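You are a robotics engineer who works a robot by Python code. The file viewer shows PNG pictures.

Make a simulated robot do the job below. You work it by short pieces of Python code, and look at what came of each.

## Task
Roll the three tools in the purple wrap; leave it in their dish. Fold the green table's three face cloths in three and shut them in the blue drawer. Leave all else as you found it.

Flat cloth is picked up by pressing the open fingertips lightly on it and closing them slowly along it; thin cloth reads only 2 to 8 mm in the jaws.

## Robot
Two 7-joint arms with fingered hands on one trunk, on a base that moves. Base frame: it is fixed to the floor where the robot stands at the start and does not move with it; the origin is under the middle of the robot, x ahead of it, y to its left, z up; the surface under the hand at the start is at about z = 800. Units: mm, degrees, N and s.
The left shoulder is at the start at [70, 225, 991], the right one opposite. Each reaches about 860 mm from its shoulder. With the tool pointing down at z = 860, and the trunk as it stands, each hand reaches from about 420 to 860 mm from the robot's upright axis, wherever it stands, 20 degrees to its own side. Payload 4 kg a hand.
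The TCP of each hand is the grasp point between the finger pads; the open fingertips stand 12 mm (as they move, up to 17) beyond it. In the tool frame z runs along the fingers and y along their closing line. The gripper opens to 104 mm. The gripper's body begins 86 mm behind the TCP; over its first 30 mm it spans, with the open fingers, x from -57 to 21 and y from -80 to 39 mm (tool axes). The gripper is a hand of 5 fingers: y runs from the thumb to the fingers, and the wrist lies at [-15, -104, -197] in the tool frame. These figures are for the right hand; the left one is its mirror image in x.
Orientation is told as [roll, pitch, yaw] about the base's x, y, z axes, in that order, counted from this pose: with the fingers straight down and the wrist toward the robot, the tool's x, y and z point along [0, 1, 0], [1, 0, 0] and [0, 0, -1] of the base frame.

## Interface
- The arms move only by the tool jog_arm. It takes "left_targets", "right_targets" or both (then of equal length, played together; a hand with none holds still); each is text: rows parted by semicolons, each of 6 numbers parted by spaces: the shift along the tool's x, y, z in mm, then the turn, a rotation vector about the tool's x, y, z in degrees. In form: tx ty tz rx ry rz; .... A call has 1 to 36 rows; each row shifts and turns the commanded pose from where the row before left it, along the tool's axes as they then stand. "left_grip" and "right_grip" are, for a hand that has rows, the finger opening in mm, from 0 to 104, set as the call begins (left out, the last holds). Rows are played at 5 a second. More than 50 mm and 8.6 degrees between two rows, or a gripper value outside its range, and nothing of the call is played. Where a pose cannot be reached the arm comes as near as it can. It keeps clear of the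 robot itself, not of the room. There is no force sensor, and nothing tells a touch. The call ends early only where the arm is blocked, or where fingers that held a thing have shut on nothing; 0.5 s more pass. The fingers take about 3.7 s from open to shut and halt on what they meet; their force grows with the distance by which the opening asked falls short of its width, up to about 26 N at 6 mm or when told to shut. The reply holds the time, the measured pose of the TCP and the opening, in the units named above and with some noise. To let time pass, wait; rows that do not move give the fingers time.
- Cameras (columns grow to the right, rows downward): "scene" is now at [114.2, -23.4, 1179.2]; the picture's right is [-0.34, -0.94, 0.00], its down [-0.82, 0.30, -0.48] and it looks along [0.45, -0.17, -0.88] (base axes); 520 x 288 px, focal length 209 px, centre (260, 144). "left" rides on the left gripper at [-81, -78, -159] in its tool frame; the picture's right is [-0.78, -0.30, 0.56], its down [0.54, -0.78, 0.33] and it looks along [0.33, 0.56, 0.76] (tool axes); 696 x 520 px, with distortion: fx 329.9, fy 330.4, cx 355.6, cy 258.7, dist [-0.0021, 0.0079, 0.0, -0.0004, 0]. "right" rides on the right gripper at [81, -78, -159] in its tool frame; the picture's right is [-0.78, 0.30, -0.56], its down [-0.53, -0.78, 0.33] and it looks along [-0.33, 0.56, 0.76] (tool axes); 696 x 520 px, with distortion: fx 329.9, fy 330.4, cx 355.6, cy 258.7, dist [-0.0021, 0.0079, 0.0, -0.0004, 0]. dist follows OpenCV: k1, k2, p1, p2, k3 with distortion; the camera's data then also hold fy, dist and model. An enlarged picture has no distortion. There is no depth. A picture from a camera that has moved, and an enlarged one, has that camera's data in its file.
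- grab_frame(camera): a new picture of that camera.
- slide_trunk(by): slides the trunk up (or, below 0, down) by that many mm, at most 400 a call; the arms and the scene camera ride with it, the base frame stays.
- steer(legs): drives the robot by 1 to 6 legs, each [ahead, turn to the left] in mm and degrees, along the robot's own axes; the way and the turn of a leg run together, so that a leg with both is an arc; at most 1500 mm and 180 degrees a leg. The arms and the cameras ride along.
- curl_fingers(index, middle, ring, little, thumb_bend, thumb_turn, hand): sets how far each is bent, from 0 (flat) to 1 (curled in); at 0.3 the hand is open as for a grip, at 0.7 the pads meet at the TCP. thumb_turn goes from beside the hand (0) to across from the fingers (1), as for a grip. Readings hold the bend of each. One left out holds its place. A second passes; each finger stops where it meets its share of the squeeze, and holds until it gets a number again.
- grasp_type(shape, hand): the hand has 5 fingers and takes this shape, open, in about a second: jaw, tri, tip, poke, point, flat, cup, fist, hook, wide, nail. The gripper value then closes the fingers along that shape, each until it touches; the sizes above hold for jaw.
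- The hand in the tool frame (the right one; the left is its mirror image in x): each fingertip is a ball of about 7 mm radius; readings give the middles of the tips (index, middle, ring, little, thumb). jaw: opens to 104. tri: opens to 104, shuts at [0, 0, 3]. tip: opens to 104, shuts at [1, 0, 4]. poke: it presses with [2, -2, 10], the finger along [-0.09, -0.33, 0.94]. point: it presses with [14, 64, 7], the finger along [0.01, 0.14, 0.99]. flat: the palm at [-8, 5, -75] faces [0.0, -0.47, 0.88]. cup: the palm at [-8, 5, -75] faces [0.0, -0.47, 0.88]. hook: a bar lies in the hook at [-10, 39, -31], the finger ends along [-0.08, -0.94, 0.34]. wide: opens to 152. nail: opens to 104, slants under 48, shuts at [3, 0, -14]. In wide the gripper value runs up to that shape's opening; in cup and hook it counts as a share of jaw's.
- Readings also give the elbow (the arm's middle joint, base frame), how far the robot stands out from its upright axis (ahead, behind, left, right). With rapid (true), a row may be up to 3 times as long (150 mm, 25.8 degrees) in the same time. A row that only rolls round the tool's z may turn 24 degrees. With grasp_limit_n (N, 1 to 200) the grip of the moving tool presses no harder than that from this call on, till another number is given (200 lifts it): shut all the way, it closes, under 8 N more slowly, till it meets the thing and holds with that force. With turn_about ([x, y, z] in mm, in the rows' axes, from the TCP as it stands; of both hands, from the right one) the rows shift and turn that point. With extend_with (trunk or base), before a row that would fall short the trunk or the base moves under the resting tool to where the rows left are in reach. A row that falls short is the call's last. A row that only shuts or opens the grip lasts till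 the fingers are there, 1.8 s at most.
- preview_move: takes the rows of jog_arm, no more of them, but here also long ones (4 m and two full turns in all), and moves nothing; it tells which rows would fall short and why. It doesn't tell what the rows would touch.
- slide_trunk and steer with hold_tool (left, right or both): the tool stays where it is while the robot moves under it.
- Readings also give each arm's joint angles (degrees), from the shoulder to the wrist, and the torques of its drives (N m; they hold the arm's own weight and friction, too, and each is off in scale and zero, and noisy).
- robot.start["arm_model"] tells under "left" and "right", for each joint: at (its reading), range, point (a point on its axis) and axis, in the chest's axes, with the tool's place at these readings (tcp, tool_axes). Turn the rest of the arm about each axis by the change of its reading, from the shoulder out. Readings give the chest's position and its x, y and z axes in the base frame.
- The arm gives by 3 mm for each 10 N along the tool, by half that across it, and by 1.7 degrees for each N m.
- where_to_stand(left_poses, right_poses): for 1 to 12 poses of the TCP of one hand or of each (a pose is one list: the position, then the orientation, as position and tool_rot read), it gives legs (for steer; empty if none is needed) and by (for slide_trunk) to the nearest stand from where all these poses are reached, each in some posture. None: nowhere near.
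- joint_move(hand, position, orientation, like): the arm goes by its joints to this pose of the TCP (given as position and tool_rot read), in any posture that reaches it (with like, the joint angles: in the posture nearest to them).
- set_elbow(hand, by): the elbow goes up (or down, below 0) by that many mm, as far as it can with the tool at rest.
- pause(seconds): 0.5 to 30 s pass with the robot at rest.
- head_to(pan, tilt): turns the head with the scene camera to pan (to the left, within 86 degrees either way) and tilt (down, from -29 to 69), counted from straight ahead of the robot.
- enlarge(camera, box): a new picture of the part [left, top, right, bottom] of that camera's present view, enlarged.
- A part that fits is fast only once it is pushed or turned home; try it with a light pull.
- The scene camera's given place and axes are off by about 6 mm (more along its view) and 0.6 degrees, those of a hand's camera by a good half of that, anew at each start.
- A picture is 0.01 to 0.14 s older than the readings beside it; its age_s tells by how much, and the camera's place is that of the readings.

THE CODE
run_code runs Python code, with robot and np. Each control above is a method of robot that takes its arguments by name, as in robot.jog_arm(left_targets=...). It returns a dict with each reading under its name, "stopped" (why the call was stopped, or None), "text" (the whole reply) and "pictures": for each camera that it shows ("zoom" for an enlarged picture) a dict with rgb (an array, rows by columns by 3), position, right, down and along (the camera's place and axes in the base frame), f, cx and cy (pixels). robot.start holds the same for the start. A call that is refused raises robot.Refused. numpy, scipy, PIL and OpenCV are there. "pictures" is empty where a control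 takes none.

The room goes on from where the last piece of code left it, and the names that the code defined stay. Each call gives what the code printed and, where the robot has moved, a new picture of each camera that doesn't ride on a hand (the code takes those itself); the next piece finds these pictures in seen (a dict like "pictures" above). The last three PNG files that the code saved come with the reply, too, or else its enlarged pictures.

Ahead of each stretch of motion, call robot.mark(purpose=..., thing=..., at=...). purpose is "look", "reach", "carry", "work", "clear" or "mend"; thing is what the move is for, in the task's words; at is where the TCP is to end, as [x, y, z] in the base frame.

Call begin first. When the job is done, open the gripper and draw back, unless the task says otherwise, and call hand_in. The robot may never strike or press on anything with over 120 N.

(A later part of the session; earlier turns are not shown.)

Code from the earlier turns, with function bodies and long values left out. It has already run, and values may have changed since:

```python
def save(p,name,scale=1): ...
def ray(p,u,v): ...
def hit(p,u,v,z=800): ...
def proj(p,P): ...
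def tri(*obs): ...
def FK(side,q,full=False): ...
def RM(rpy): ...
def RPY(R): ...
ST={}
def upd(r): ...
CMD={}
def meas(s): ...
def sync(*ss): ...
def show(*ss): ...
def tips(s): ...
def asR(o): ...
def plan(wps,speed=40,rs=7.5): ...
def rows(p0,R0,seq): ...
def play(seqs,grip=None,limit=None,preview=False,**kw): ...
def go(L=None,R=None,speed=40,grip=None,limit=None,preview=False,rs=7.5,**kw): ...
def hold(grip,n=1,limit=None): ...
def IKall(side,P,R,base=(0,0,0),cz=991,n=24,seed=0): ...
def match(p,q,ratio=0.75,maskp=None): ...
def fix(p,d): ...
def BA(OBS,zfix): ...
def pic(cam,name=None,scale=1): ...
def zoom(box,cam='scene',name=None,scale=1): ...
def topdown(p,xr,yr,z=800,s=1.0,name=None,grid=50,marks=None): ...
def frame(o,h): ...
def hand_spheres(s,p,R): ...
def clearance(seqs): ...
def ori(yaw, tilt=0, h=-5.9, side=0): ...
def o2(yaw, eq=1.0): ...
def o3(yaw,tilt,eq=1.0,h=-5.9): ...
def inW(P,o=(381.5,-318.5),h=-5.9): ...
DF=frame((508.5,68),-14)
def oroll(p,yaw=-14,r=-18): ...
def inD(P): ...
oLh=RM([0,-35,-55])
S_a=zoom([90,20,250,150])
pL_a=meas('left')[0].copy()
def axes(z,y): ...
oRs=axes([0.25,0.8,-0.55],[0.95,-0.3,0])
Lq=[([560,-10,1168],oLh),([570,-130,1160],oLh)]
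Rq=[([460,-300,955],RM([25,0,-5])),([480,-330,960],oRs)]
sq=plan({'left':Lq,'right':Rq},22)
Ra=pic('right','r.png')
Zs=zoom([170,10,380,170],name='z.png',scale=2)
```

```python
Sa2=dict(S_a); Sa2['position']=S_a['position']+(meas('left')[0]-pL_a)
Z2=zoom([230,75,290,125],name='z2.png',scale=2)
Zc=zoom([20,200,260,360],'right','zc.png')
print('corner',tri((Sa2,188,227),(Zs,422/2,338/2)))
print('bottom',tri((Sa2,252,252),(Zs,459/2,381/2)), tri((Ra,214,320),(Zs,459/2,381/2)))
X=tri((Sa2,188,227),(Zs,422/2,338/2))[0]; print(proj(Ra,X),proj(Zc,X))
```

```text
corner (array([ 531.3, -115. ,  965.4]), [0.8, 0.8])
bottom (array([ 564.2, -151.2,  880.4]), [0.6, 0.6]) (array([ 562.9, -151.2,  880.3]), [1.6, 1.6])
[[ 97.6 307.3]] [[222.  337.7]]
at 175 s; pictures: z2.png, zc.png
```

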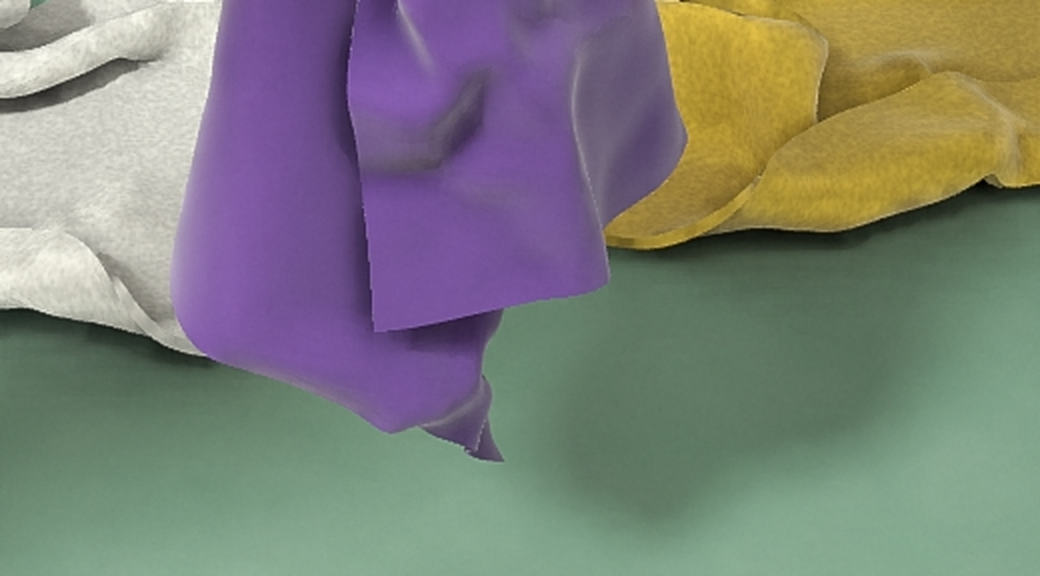

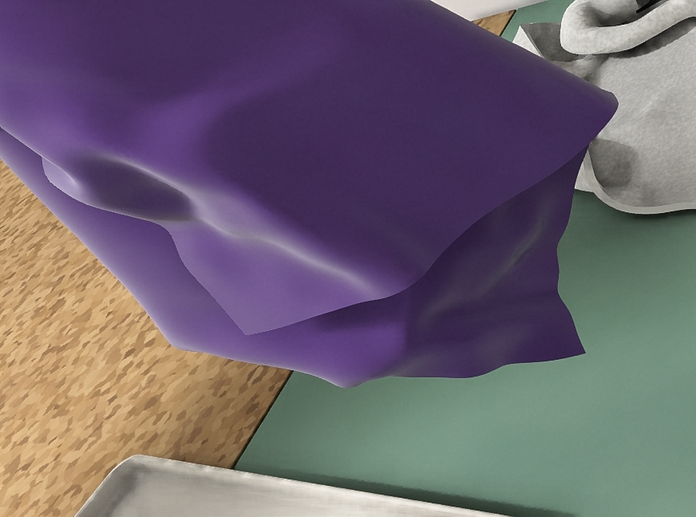

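```python
for nm,a,b in [('corner',(246,335),(374,332)),('side bend',(410,288),(609,285)),('edge up',(168,228),(360,172)),('far bend',(618,100),(687,148)),('body L',(175,347),(185,340)),('body bottom',(345,387),(392,433)),('lowest',(585,353),(504,462))]:
    print(nm,tri((Zc,*a),(Z2,b[0]/2,b[1]/2)))
```

```text
corner (array([ 535.9, -114.7,  960.3]), [0.4, 0.4])
side bend (array([ 538.7, -172.5,  960.4]), [0.5, 0.5])
edge up (array([ 549.7, -116. ,  994.2]), [1.3, 1.3])
far bend (array([ 605.7, -212. ,  949. ]), [3.4, 3.4])
body L (array([546.1, -71.8, 955.4]), [2.4, 2.4])
body bottom (array([ 536.2, -117.8,  927.8]), [0.0, 0.0])
lowest (array([ 572.6, -154.9,  875.5]), [0.1, 0.1])
at 175 s; pictures: none, as the robot has not moved
```

```python
def azel(az,el,close_az=None):
    z=np.array([np.cos(np.radians(el))*np.cos(np.radians(az)),np.cos(np.radians(el))*np.sin(np.radians(az)),-np.sin(np.radians(el))])
    ca=az-90 if close_az is None else close_az
    return axes(z,[np.cos(np.radians(ca)),np.sin(np.radians(ca)),0])
oRg=azel(35,25); print(RPY(oRg))
Lq=[([570,-170,1160],RM([0,-20,35]))]
Rq=[([465,-290,985],oRg)]
sq=plan({'left':Lq,'right':Rq},22,rs=6); print(clearance(sq))
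play(sq,preview=True)
for q,e in IKall('right',[555,-205,965],oRg,ST['robot x, y, heading'],1137,n=20): print(q,e)
```

```text
[ 65.  -0. -55.]
[257, 253, 240, 220, 200, 182, 167, 154, 144, 137, 135, 137, 138, 131, 127, 128]
16 rows: every row is in reach
left fingertips at the last pose, as now bent (base frame): [[579.0, -170.0, 1156.0], [568.0, -159.0, 1156.0], [555.0, -149.0, 1159.0], [545.0, -136.0, 1171.0], [565.0, -173.0, 1153.0]]
right fingertips at the last pose, as now bent (base frame): [[486.0, -308.0, 989.0], [480.0, -313.0, 973.0], [472.0, -319.0, 960.0], [458.0, -330.0, 951.0], [452.0, -265.0, 984.0]]
[ 18.  -9. -20. 115.  -8. -64.  78.] [ 107. -227.  833.]
[ 18.  -7. -21. 115.  -8. -64.  80.] [ 107. -235.  833.]
[ 16. -13. -17. 115.  -8. -63.  73.] [ 107. -203.  835.]
[ 36.  19. -46. 115.  -3. -67. 117.] [ 130. -398.  889.]
[ 51.  29. -65. 115.   0. -68. 137.] [ 152. -458.  958.]
[ 108.   21. -131.  115.    8.  -63. -163.] [ 226. -443. 1224.]
at 175 s; pictures: scene
```

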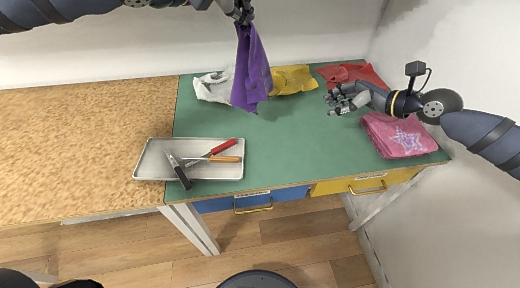

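```python
oRg=azel(40,30)
Lq=[([570,-170,1160],RM([0,-20,35]))]*2+[([570,-170,1110],RM([0,-20,-10]))]
Rq=[([465,-290,990],oRg),([560,-200,970],oRg),([550,-380,1110],RM([25,-10,10]))]
sq=plan({'left':Lq,'right':Rq},40,rs=8); print(clearance(sq))
play(sq,preview=True)
```

```text
[255, 249, 228, 205, 182, 162, 145, 132, 123, 120, 122, 121, 113, 111, 109, 94, 80, 68, 64, 59, 52, 46, 42, 37, 17, 0, 10, 50, 106]
29 rows: right hand would fall short: row 29 (row 29: joint 7 at its end (1 is at the shoulder); short by 6.0 mm and 1.0 degrees; another posture of the arm reaches the last pose; with extend_with the robot looks for a place from which the rows are in reach)
left fingertips at the last pose, as now bent (base frame): [[577.0, -175.0, 1106.0], [577.0, -160.0, 1107.0], [575.0, -143.0, 1109.0], [576.0, -127.0, 1121.0], [565.0, -168.0, 1103.0]]
right fingertips at the last pose, as now bent (base frame): [[576.0, -368.0, 1113.0], [580.0, -383.0, 1106.0], [584.0, -399.0, 1103.0], [588.0, -418.0, 1108.0], [524.0, -383.0, 1102.0]]
at 175 s; pictures: scene
```

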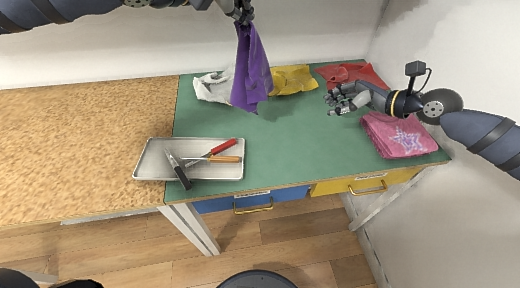

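```python
go(L=Lq[:1],R=Rq[:1],speed=22,rs=6,grip={'right':34})
upd(robot.pause(seconds=0.6)); show()
Ra=pic('right','r.png')
Zs=zoom([215,30,375,150],name='z.png',scale=2)
```

```text
left pos [ 570.7 -170.3 1159.3] rot [-0.1, -19.9, 34.8] err [ 0.7 -0.3 -0.7] w 0.0 elbow [384.0, 56.0, 1302.0] q [120.6, -2.6, -103.9, 67.2, 71.2, -114.3, 108.3]
right pos [ 465.4 -289.9  989.8] rot [60.1, 0.1, -50.0] err [ 0.4  0.1 -0.2] w 34.0 elbow [44.0, -535.0, 1006.0] q [47.7, 53.4, -55.3, 130.6, -161.4, 60.7, -52.3]
t 179.5 stopped None
at 180 s; pictures: scene, r.png, z.png
```

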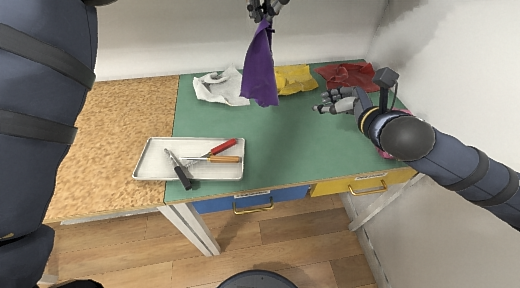

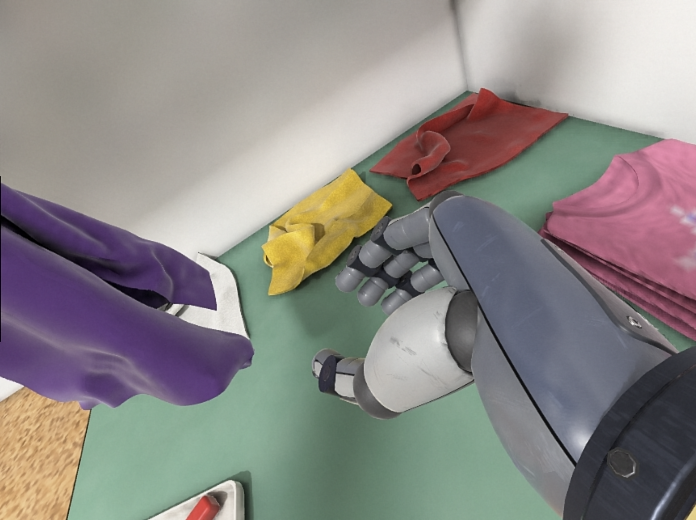

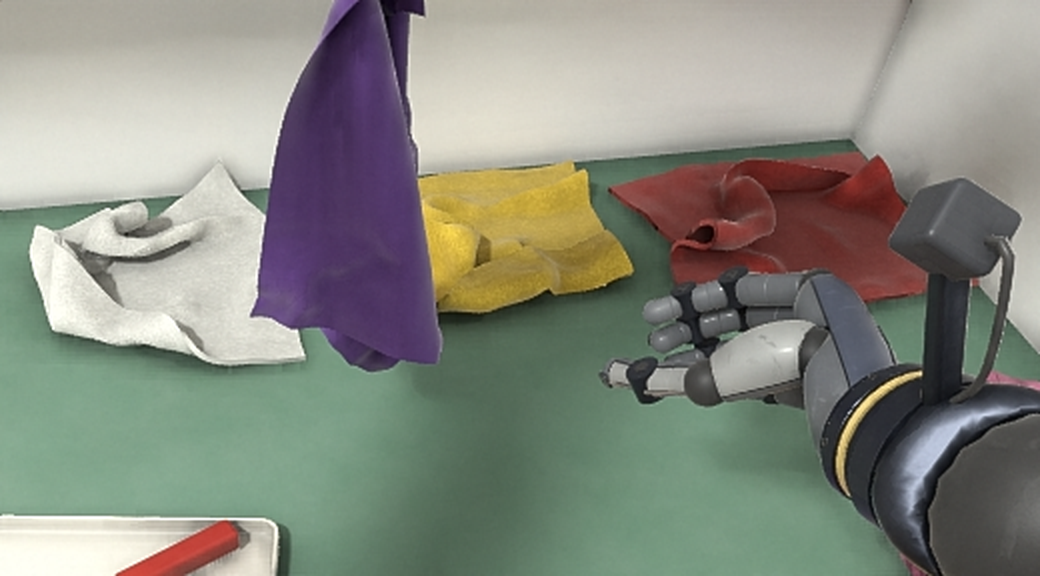

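```python
Zc=zoom([120,220,300,420],'right','zc.png')
pl=meas('left')[0]
def onsphere(p,u,v,c,r):
    d=ray(p,u,v);o=p['position'];b=(o-c)@d;D=b*b-((o-c)@(o-c)-r*r)
    return [(o+d*t).round(1) for t in (-b-np.sqrt(D),-b+np.sqrt(D))] if D>0 else None
print('corner',onsphere(Ra,215.5,310.5,pl,203.5))
print('side bend',onsphere(Ra,207,271,pl,206.5))
print('near fold',tri((Ra,253,350),(Zs,441/2,360/2)))
print('NL',tri((Ra,82,409),(Zs,252/2,316/2)))
La=pic('left','l.png')
```

```text
corner [array([ 409. , -270.6, 1087.1]), array([ 589.2, -203.7,  959.4])]
side bend [array([ 404.7, -277.2, 1098.8]), array([ 637.1, -210.6,  968. ])]
near fold (array([ 552.2, -209.8,  926.6]), [2.6, 2.6])
NL (array([561. , -97.9, 976. ]), [3.6, 3.6])
at 184 s; pictures: zc.png, l.png
```

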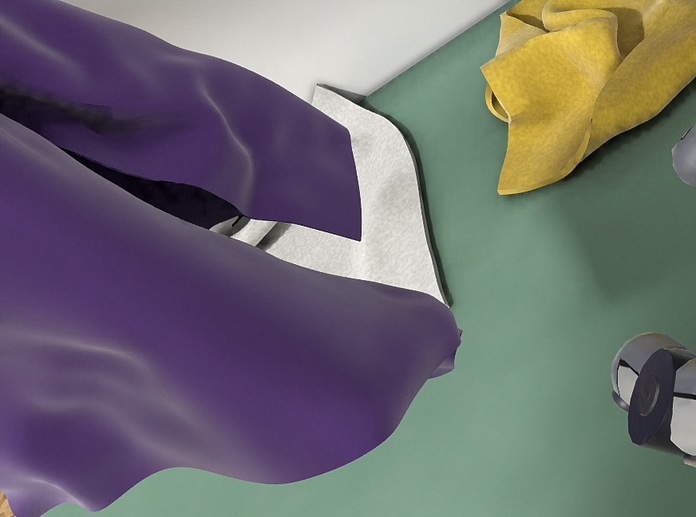

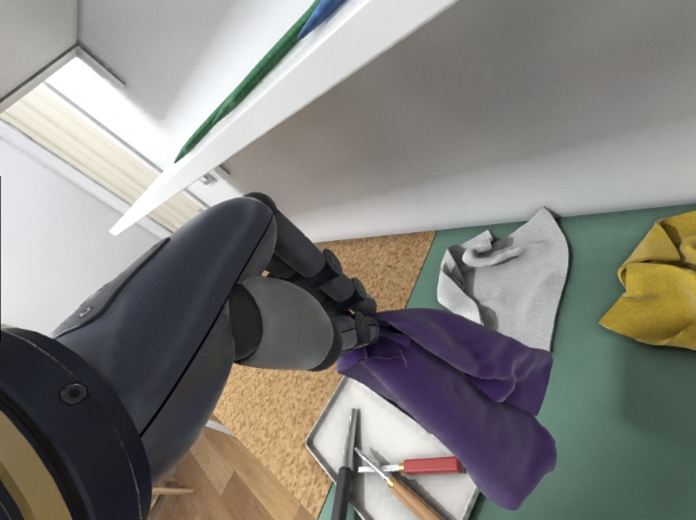

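```python
Zb=zoom([450,320,600,500],'left','zb.png')
print('corner',tri((Ra,215.5,310.5),(La,537,416)))
print('side bend',tri((Ra,207,271),(La,552,356)))
print('edge up',tri((Ra,170,303),(La,505,402)))
print('near fold',tri((Ra,253,350),(La,556,445)))
oRg=azel(55,30)
Rq=[([545,-262,990],oRg),([588,-212,981],oRg),([596,-203,981],oRg)]
go(R=Rq,speed=[25,15,6],preview=True)
```

```text
corner (array([ 583.1, -205.5,  963.8]), [0.4, 0.4])
side bend (array([ 634.8, -212.2,  969.2]), [0.9, 0.9])
edge up (array([ 580.4, -190.9,  996.4]), [0.6, 0.6])
near fold (array([ 574.5, -203. ,  908.2]), [1.6, 1.6])
10 rows: every row is in reach
right fingertips at the last pose, as now bent (base frame): [[620.0, -212.0, 984.0], [615.0, -218.0, 969.0], [609.0, -228.0, 958.0], [600.0, -245.0, 950.0], [578.0, -187.0, 979.0]]
at 187 s; pictures: scene, zb.png
```

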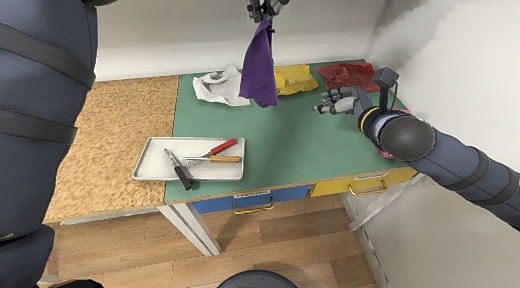

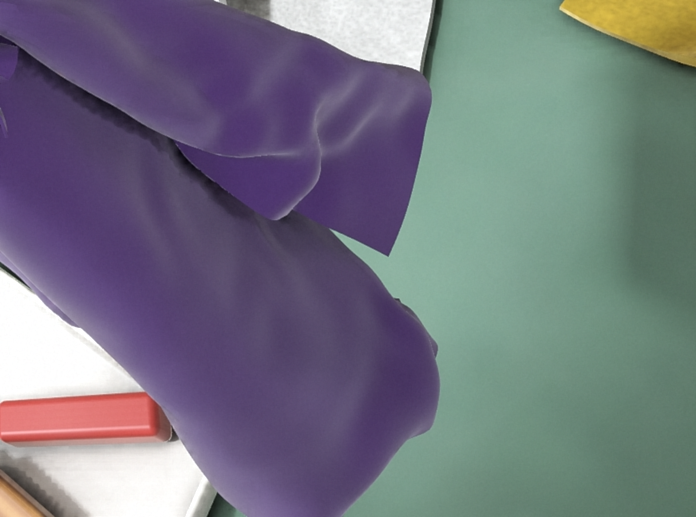

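```python
Rq=[([545,-262,988],oRg),([580,-218,980],oRg),([587,-204,979],oRg),([598,-203,979],oRg)]
go(R=Rq,speed=[25,15,6,5],grip={'right':26})
show('right')
Zc=zoom([250,230,430,410],'right','zc.png')
Zb=zoom([450,320,600,500],'left','zb.png')
```

```text
right pos [ 598.5 -202.4  978.7] rot [59.9, 0.0, -35.1] err [ 0.5  0.6 -0.3] w 24.7 elbow [168.0, -473.0, 1004.0] q [60.8, 31.0, -64.3, 99.7, -149.4, 44.9, -70.5]
t 194.0 stopped None
at 194 s; pictures: scene, zc.png, zb.png
```

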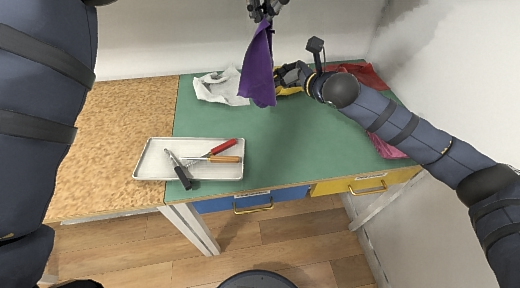

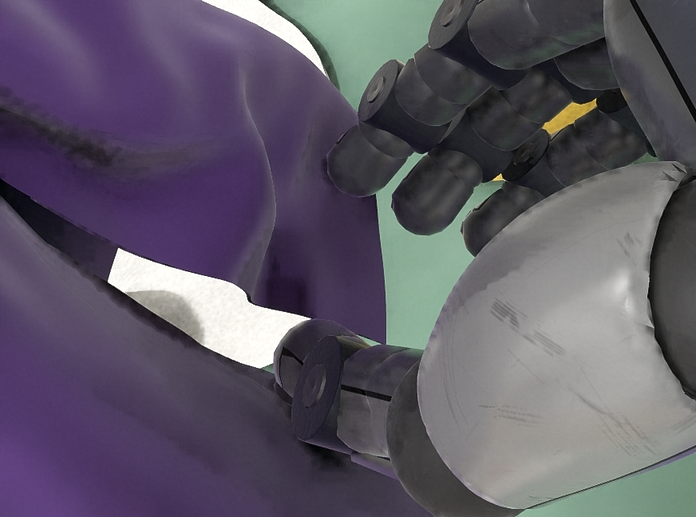

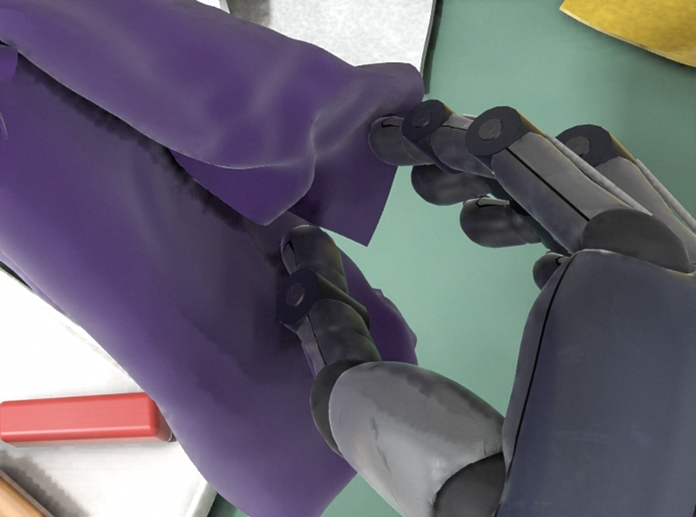

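```python
print(tips('right'))
print('edge notch',tri((Zc,250,301),(Zb,290,212)))
print('corner',tri((Zc,387,345),(Zb,369,246)))
print('bend',tri((Zc,372,130),(Zb,422,90)))
print(onsphere(Zb,369,246,meas('left')[0],199.2))
```

```text
[[ 618.4 -208.5  981.9]
 [ 613.5 -216.   967.1]
 [ 607.4 -225.4  956.1]
 [ 598.5 -241.7  947.9]
 [ 582.8 -188.1  976.9]]
edge notch (array([ 588.1, -186.4,  993.6]), [2.3, 2.3])
corner (array([ 592.9, -196.7,  955.8]), [0.8, 0.8])
bend (array([ 640.1, -210.6,  966.9]), [0.1, 0.1])
[array([ 509.9, -312.8, 1284.6]), array([ 590.8, -200.2,  963.4])]
at 194 s; pictures: none, as the robot has not moved
```

```python
sq={'right':[(np.array([598+10*min(k,3)/3,-203+7*min(k,3)/3,979-2*min(k,3)/3]),oRg) for k in range(1,8)]}
play({'right':sq['right'][:2]})
play({'right':sq['right'][2:]},grip={'right':0},limit=14)
show('right'); print(ST['right_fingertips'])
Zc=zoom([250,230,430,410],'right','zc.png')
Zb=zoom([450,320,600,500],'left','zb.png')
```

```text
right pos [ 608.6 -196.3  977.1] rot [59.9, 0.0, -35.1] err [ 0.6 -0.3  0.1] w 0.0 elbow [177.0, -465.0, 1003.0] q [61.2, 29.0, -64.5, 97.3, -149.7, 44.6, -70.7]
t 200.2 stopped None
[[7.1, 2.3, 4.5], [-10.4, -0.6, 4.5], [-27.0, 3.7, -0.1], [-42.1, 1.5, -12.0], [-0.2, -8.3, 5.7]]
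at 200 s; pictures: scene, zc.png, zb.png
```

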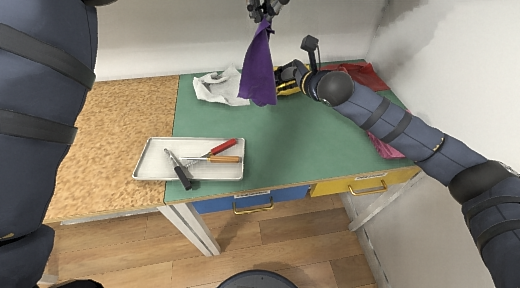

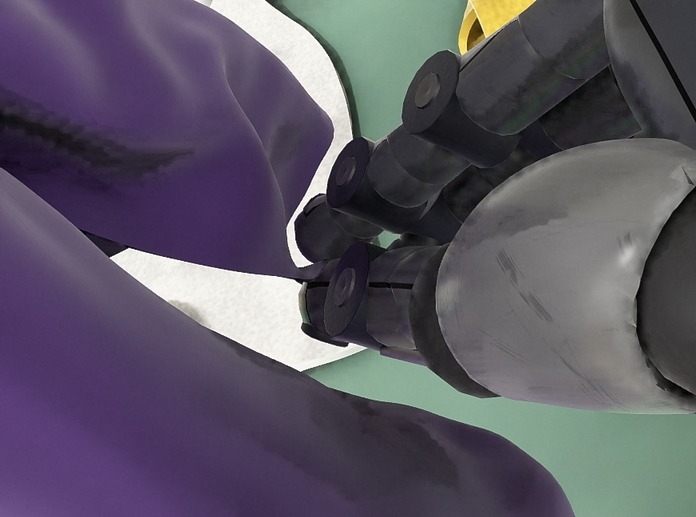

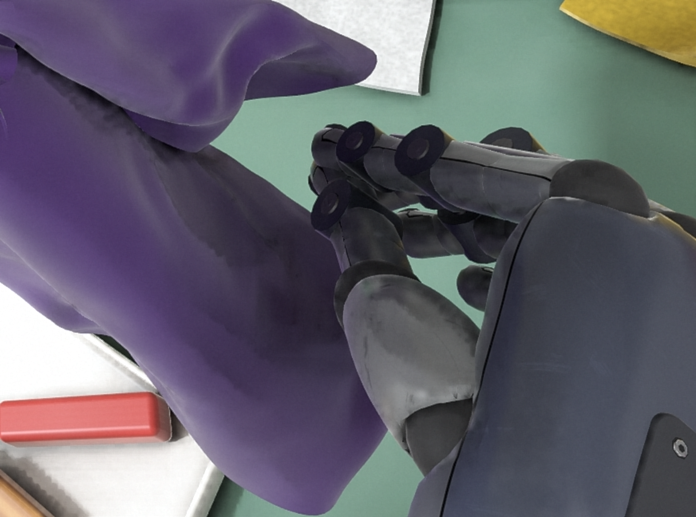

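```python
print('bend',tri((Zc,333,135),(Zb,376,66)))
oRg2=azel(72,30)
go(R=[([618,-205,979],oRg),([626,-209,981],azel(60,30))],speed=3,rs=2,grip={'right':46})
show('right'); print(tips('right'))
Zc=zoom([250,200,430,410],'right','zc.png')
Zb=zoom([450,300,620,500],'left','zb.png')
```

```text
bend (array([ 643.3, -198.7,  975.7]), [1.2, 1.2])
right pos [ 626.6 -209.3  980.7] rot [59.9, 0.0, -30.1] err [ 0.6 -0.3 -0.3] w 43.6 elbow [184.0, -471.0, 1025.0] q [65.9, 29.7, -67.7, 89.9, -136.4, 36.2, -81.8]
t 206.2 stopped None
[[ 656.  -218.2  984. ]
 [ 651.8 -226.3  968.6]
 [ 646.  -237.   957.3]
 [ 640.  -253.6  950.4]
 [ 601.4 -192.5  979. ]]
at 207 s; pictures: scene, zc.png, zb.png
```

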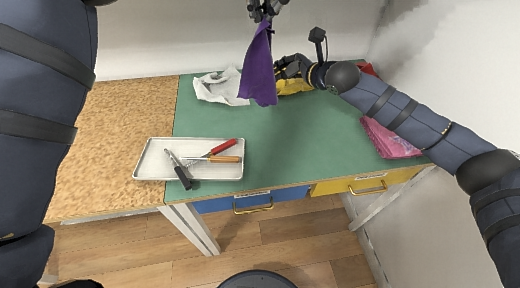

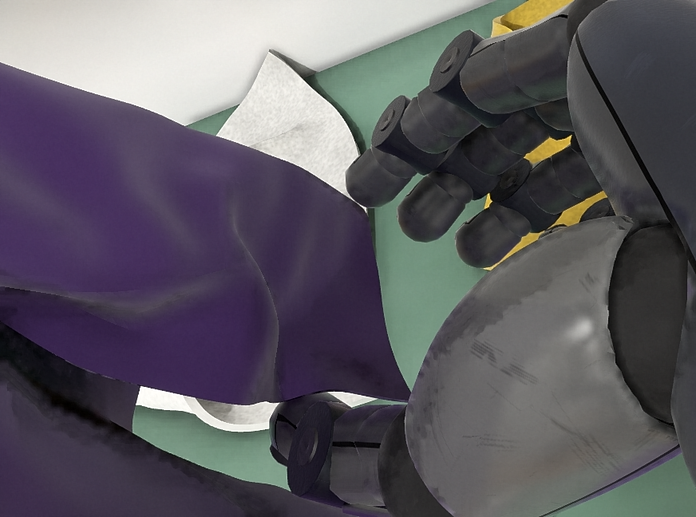

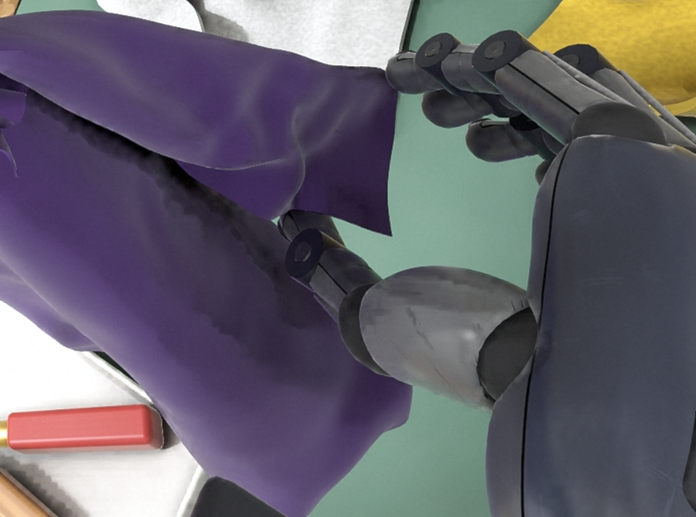

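```python
oRg2=azel(74,30)
go(R=[([632,-190,984],oRg2)],speed=5,rs=3)
Zc=zoom([250,200,430,410],'right','zc0.png')
play({'right':[(np.array([632-2*min(k,5),-190+0.5*min(k,5),984]),oRg2) for k in range(1,10)]},grip={'right':0},limit=14)
show('right'); print(ST['right_fingertips'])
Zc=zoom([250,200,430,410],'right','zc.png')
Zb=zoom([450,300,620,500],'left','zb.png')
```

```text
right pos [ 621.9 -187.7  983.8] rot [60.1, 0.1, -16.1] err [-0.1 -0.2 -0.2] w 0.0 elbow [196.0, -473.0, 1057.0] q [73.0, 29.4, -76.0, 82.1, -101.2, 26.9, -113.5]
t 214.1 stopped None
[[8.2, 0.8, 4.4], [-10.4, -0.1, 4.2], [-28.0, -0.4, 0.2], [-42.7, 1.3, -11.6], [0.7, -7.7, 3.4]]
at 214 s; pictures: scene, zc0.png, zc.png, zb.png
```

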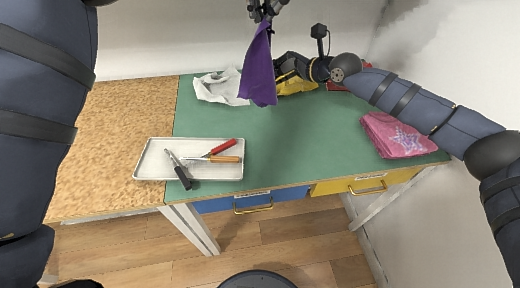

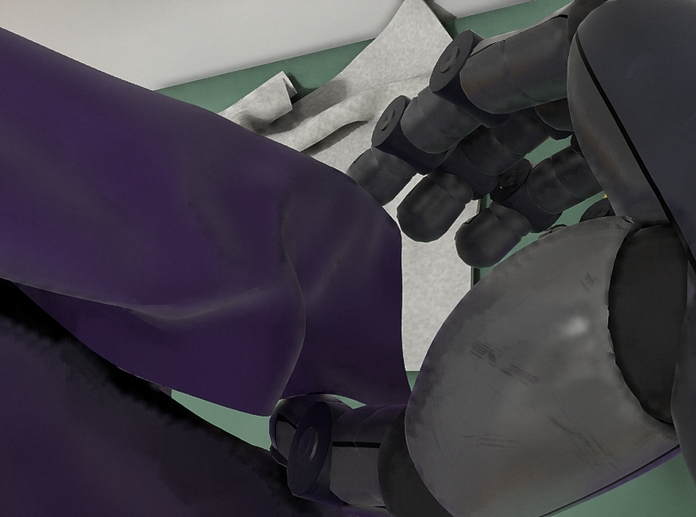

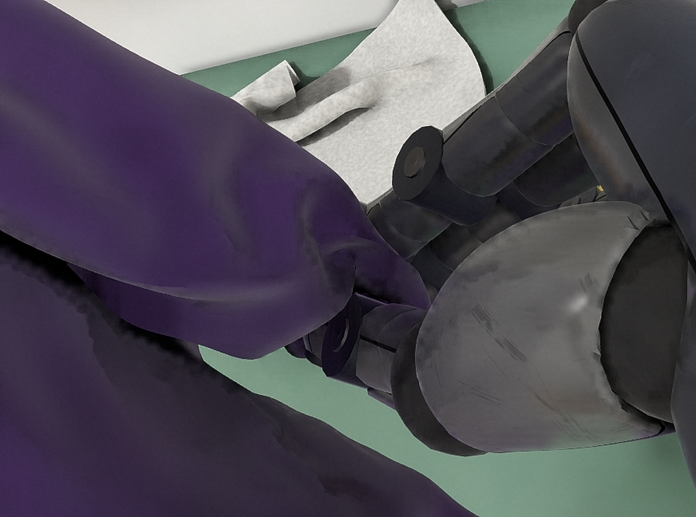

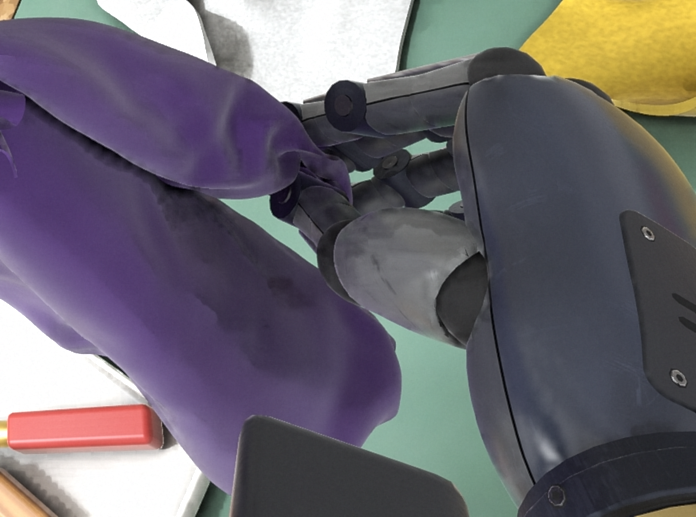

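```python
Lq=[([570,-172,1150],RM([0,-20,10])),([565,-175,1130],RM([-5,-20,-20])),([560,-175,1110],RM([-12,-18,-35]))]
Rq=[([605,-262,1000],RM([55,0,-16])),([575,-335,1050],RM([45,-5,-16])),([548,-358,1108],RM([35,-10,-16]))]
sq=plan({'left':Lq,'right':Rq},20,rs=6); print(clearance(sq))
print([int(np.linalg.norm(a[0]-b[0])) for a,b in zip(sq['left'],sq['right'])])
play(sq,preview=True)
```

```text
[45, 58, 70, 69, 72, 79, 88, 99, 111, 122, 130, 139, 147]
[182, 180, 179, 178, 178, 178, 178, 178, 179, 179, 179, 180, 183]
13 rows: every row is in reach
left fingertips at the last pose, as now bent (base frame): [[563.0, -183.0, 1107.0], [570.0, -170.0, 1104.0], [577.0, -154.0, 1104.0], [587.0, -139.0, 1113.0], [556.0, -172.0, 1103.0]]
right fingertips at the last pose, as now bent (base frame): [[551.0, -348.0, 1111.0], [548.0, -364.0, 1100.0], [544.0, -381.0, 1093.0], [540.0, -400.0, 1094.0], [542.0, -354.0, 1105.0]]
at 218 s; pictures: scene
```

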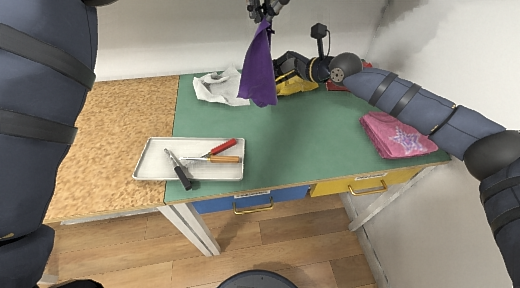

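```python
play(sq); show()
Ra=pic('right','r.png'); La=pic('left','l.png')
Zs=zoom([205,10,395,150],name='z.png',scale=2)
```

```text
left pos [ 561.2 -174.5 1108.6] rot [-12.2, -18.1, -34.7] err [ 1.2  0.5 -1.4] w 0.0 elbow [429.0, 270.0, 1239.0] q [111.9, 37.1, -96.4, 105.4, 65.4, -52.5, 69.4]
right pos [ 548.  -357.6 1108.1] rot [35.0, -10.0, -15.8] err [0.  0.4 0.1] w 0.0 elbow [111.0, -542.0, 1144.0] q [89.9, 49.6, -71.7, 92.6, -96.1, 51.2, -130.1]
t 225.1 stopped None
at 226 s; pictures: scene, r.png, l.png, z.png
```

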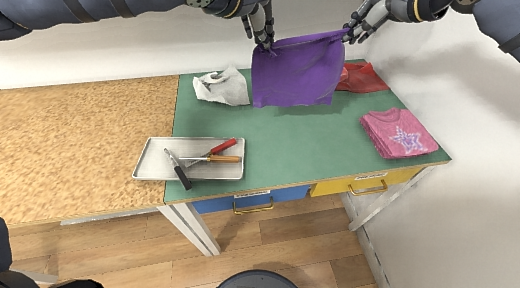

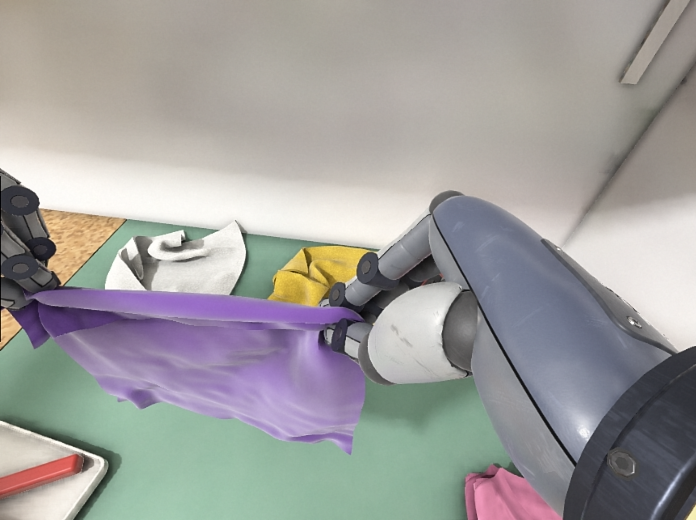

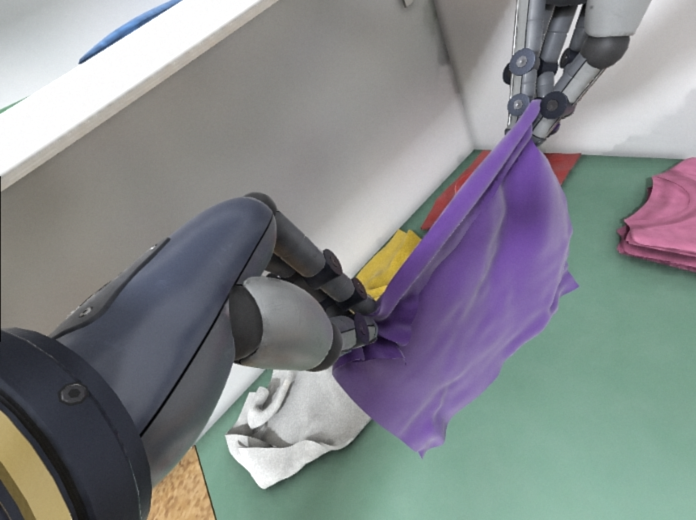

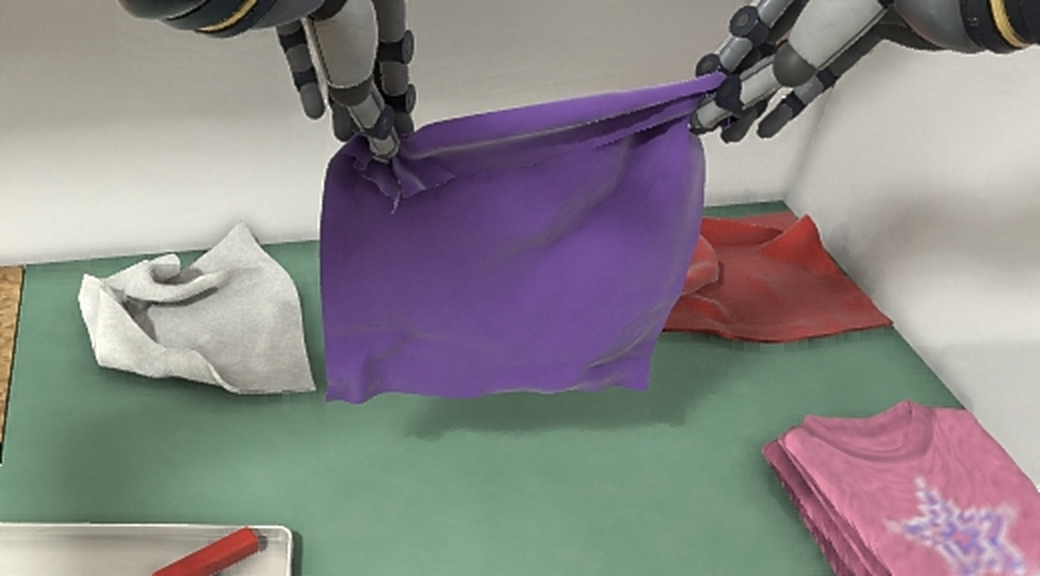

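```python
print(tri((La,422,457),(Zs,326/2,402/2)),tri((Ra,351,453),(Zs,649/2,391/2)))
def pair(x,z,yc=-266,half=92,h=-5):
    d=np.array([-np.sin(np.radians(h)),np.cos(np.radians(h)),0])*half; c=np.array([x,yc,z],float); return c+d,c-d
pts=[(630,1075),(628,1030),(565,935),(480,868),(412,846)]
oLs=[RM([-12,-18,-35]),RM([-12,-18,-35]),RM([-10,-12,-35]),RM([-8,-2,-35]),RM([-5,8,-35])]
oRs_=[RM([35,-10,-16]),RM([35,-10,-16]),RM([32,-3,-16]),RM([28,8,-16]),RM([25,18,-16])]
Lq=[(pair(x,z)[0],o) for (x,z),o in zip(pts,oLs)]; Rq=[(pair(x,z)[1],o) for (x,z),o in zip(pts,oRs_)]
sq=plan({'left':Lq,'right':Rq},[22,14,18,18,14]); print(clearance(sq))
r=play(sq,preview=True)
if 'every row is in reach' in r['text']:
    play(sq); show()
    Ra=pic('right','r.png'); La=pic('left','l.png')
    Zs=zoom([205,85,395,205],name='z.png',scale=2)
```

```text
(array([ 574.7, -137.9,  907.3]), [0.3, 0.3]) (array([ 532.6, -373.8,  905.9]), [1.8, 1.8])
[147, 148, 148, 148, 148, 148, 148, 147, 145, 142, 140, 137, 135, 132, 129, 125, 122, 119, 115, 112, 108, 104, 101, 97, 93]
25 rows: every row is in reach
left fingertips at the last pose, as now bent (base frame): [[421.0, -181.0, 840.0], [428.0, -168.0, 840.0], [435.0, -152.0, 843.0], [448.0, -141.0, 853.0], [415.0, -170.0, 842.0]]
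right fingertips at the last pose, as now bent (base frame): [[408.0, -348.0, 847.0], [399.0, -364.0, 838.0], [393.0, -381.0, 835.0], [391.0, -400.0, 839.0], [397.0, -354.0, 846.0]]
left pos [ 419.7 -174.5  845.3] rot [-5.1, 7.9, -35.1] err [-0.3 -0.1 -0.7] w 0.0 elbow [457.0, 184.0, 1137.0] q [90.7, 23.0, -106.7, 112.3, 54.5, -65.0, 87.0]
right pos [ 403.  -357.   845.9] rot [24.9, 17.8, -15.9] err [-1.   0.6 -0.1] w 0.0 elbow [50.0, -559.0, 1088.0] q [73.5, 59.8, -86.2, 105.9, -100.4, 53.1, -125.5]
t 234.8 stopped None
at 235 s; pictures: scene, r.png, l.png, z.png
```

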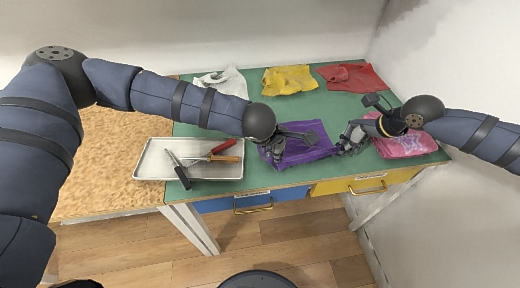

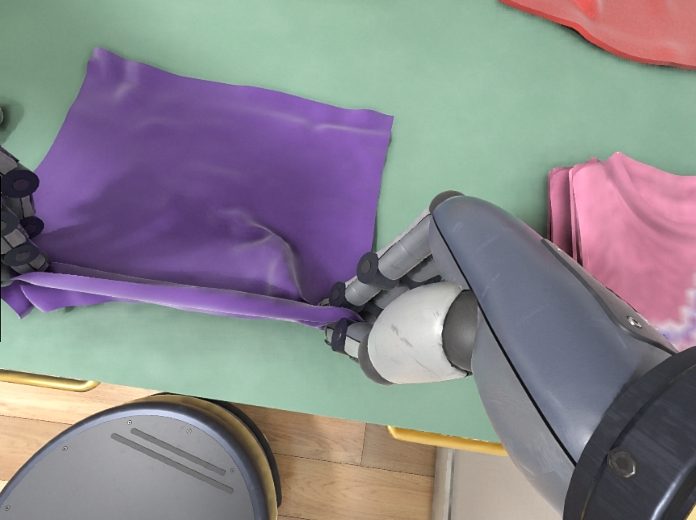

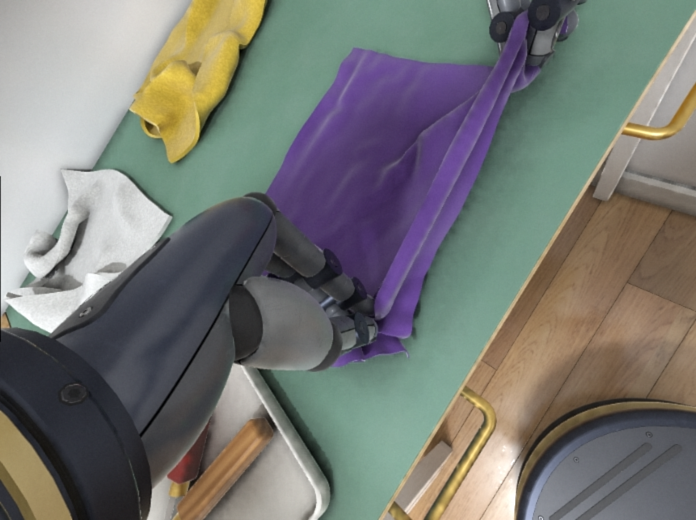

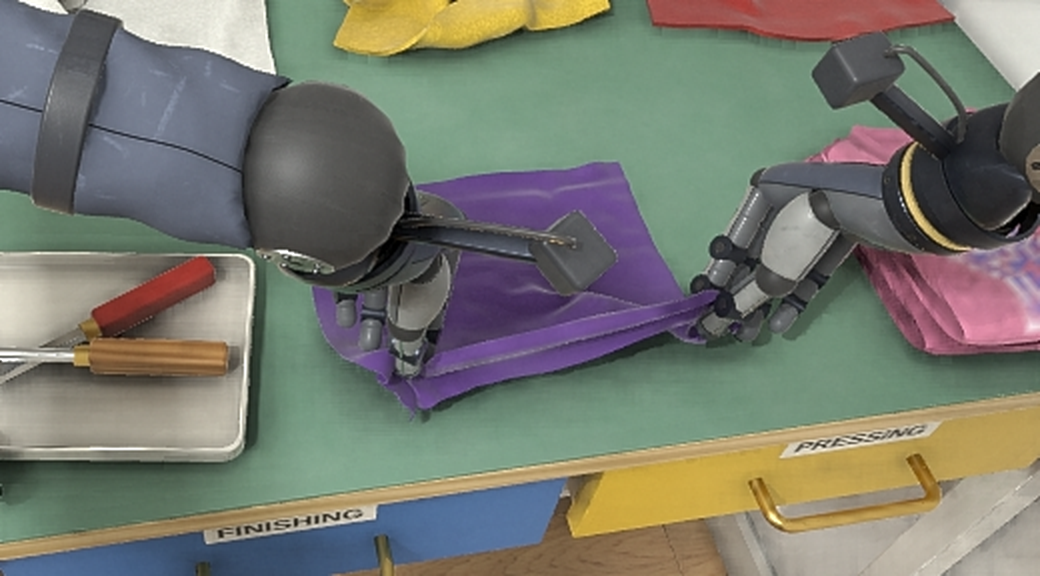

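```python
go(L=[(pair(410,820)[0],RM([-3,8,-35]))],R=[(pair(410,824)[1],RM([20,18,-16]))],speed=7)
sq={'left':[CMD['left']]*4,'right':[CMD['right']]*4}
play(sq,grip={'left':30,'right':30})
go(L=[(pair(385,822,half=96)[0],RM([-3,8,-35])),(pair(362,826,half=100)[0],RM([-3,5,-35])),(pair(360,880,half=120)[0],RM([0,0,-35]))],
   R=[(pair(385,825,half=96)[1],RM([18,16,-16])),(pair(362,829,half=100)[1],RM([15,10,-16])),(pair(360,890,half=120)[1],RM([10,0,-16]))],speed=[7,8,18])
show()
Ra=pic('right','r.png'); La=pic('left','l.png')
Zs=zoom([205,85,395,205],name='z.png',scale=2)
```

```text
left pos [ 371.2 -146.9  879.1] rot [-0.2, 0.2, -34.9] err [ 0.7 -0.4 -0.9] w 29.3 elbow [457.0, 179.0, 1154.0] q [93.9, 22.1, -106.5, 128.7, 45.8, -79.6, 99.8]
right pos [ 349.2 -385.8  890. ] rot [9.8, 0.1, -16.1] err [-0.3 -0.3  0. ] w 30.8 elbow [-25.0, -570.0, 1110.0] q [74.8, 73.5, -84.9, 129.2, -127.0, 57.6, -115.1]
t 241.2 stopped None
at 241 s; pictures: scene, r.png, l.png, z.png
```

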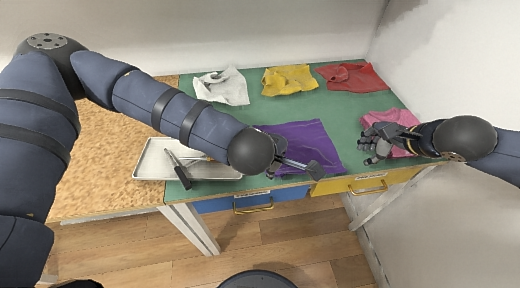

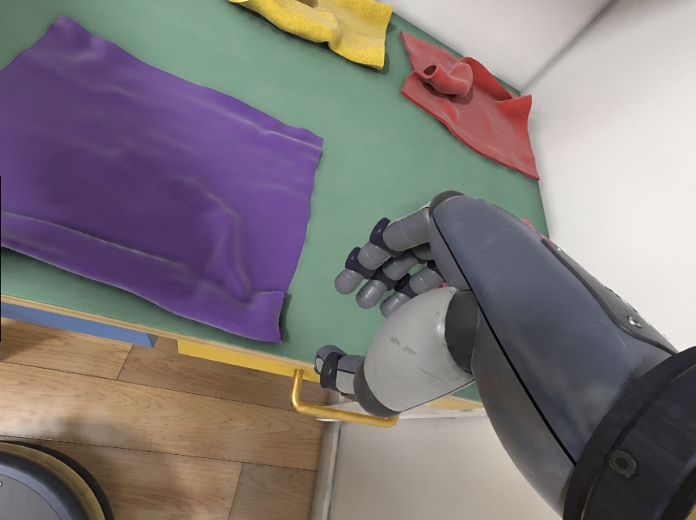

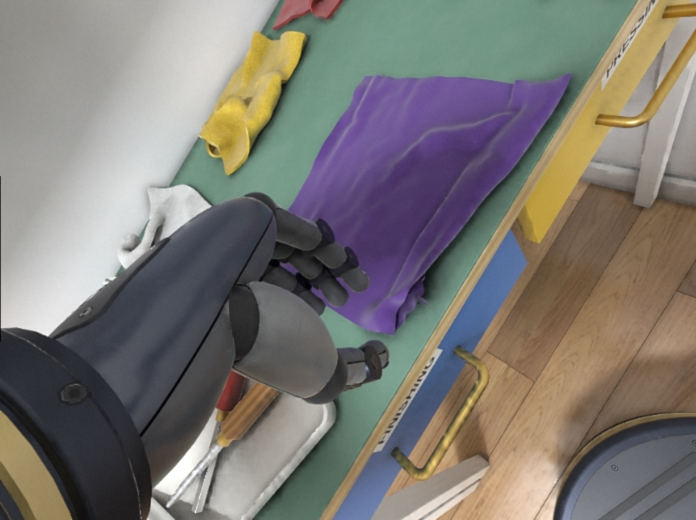

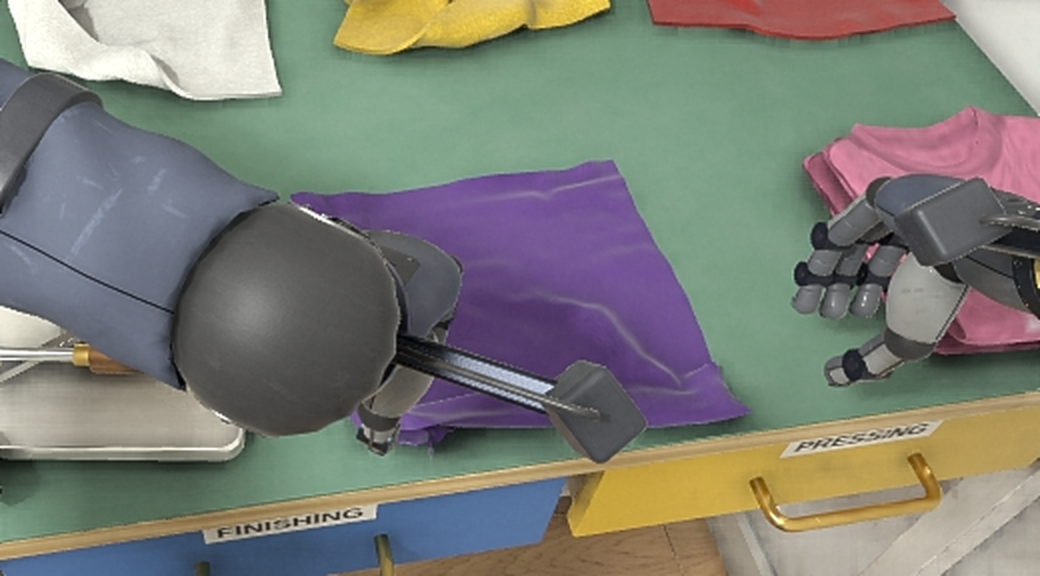

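```python
a=topdown(La,(330,650),(-430,-90),803,3,'t.png',grid=20)
b=topdown(Ra,(330,650),(-430,-90),803,3,'t2.png',grid=20)
Zb=zoom([360,240,480,350],'left','zb.png')
```

```text
at 241 s; pictures: t.png, t2.png, zb.png
```

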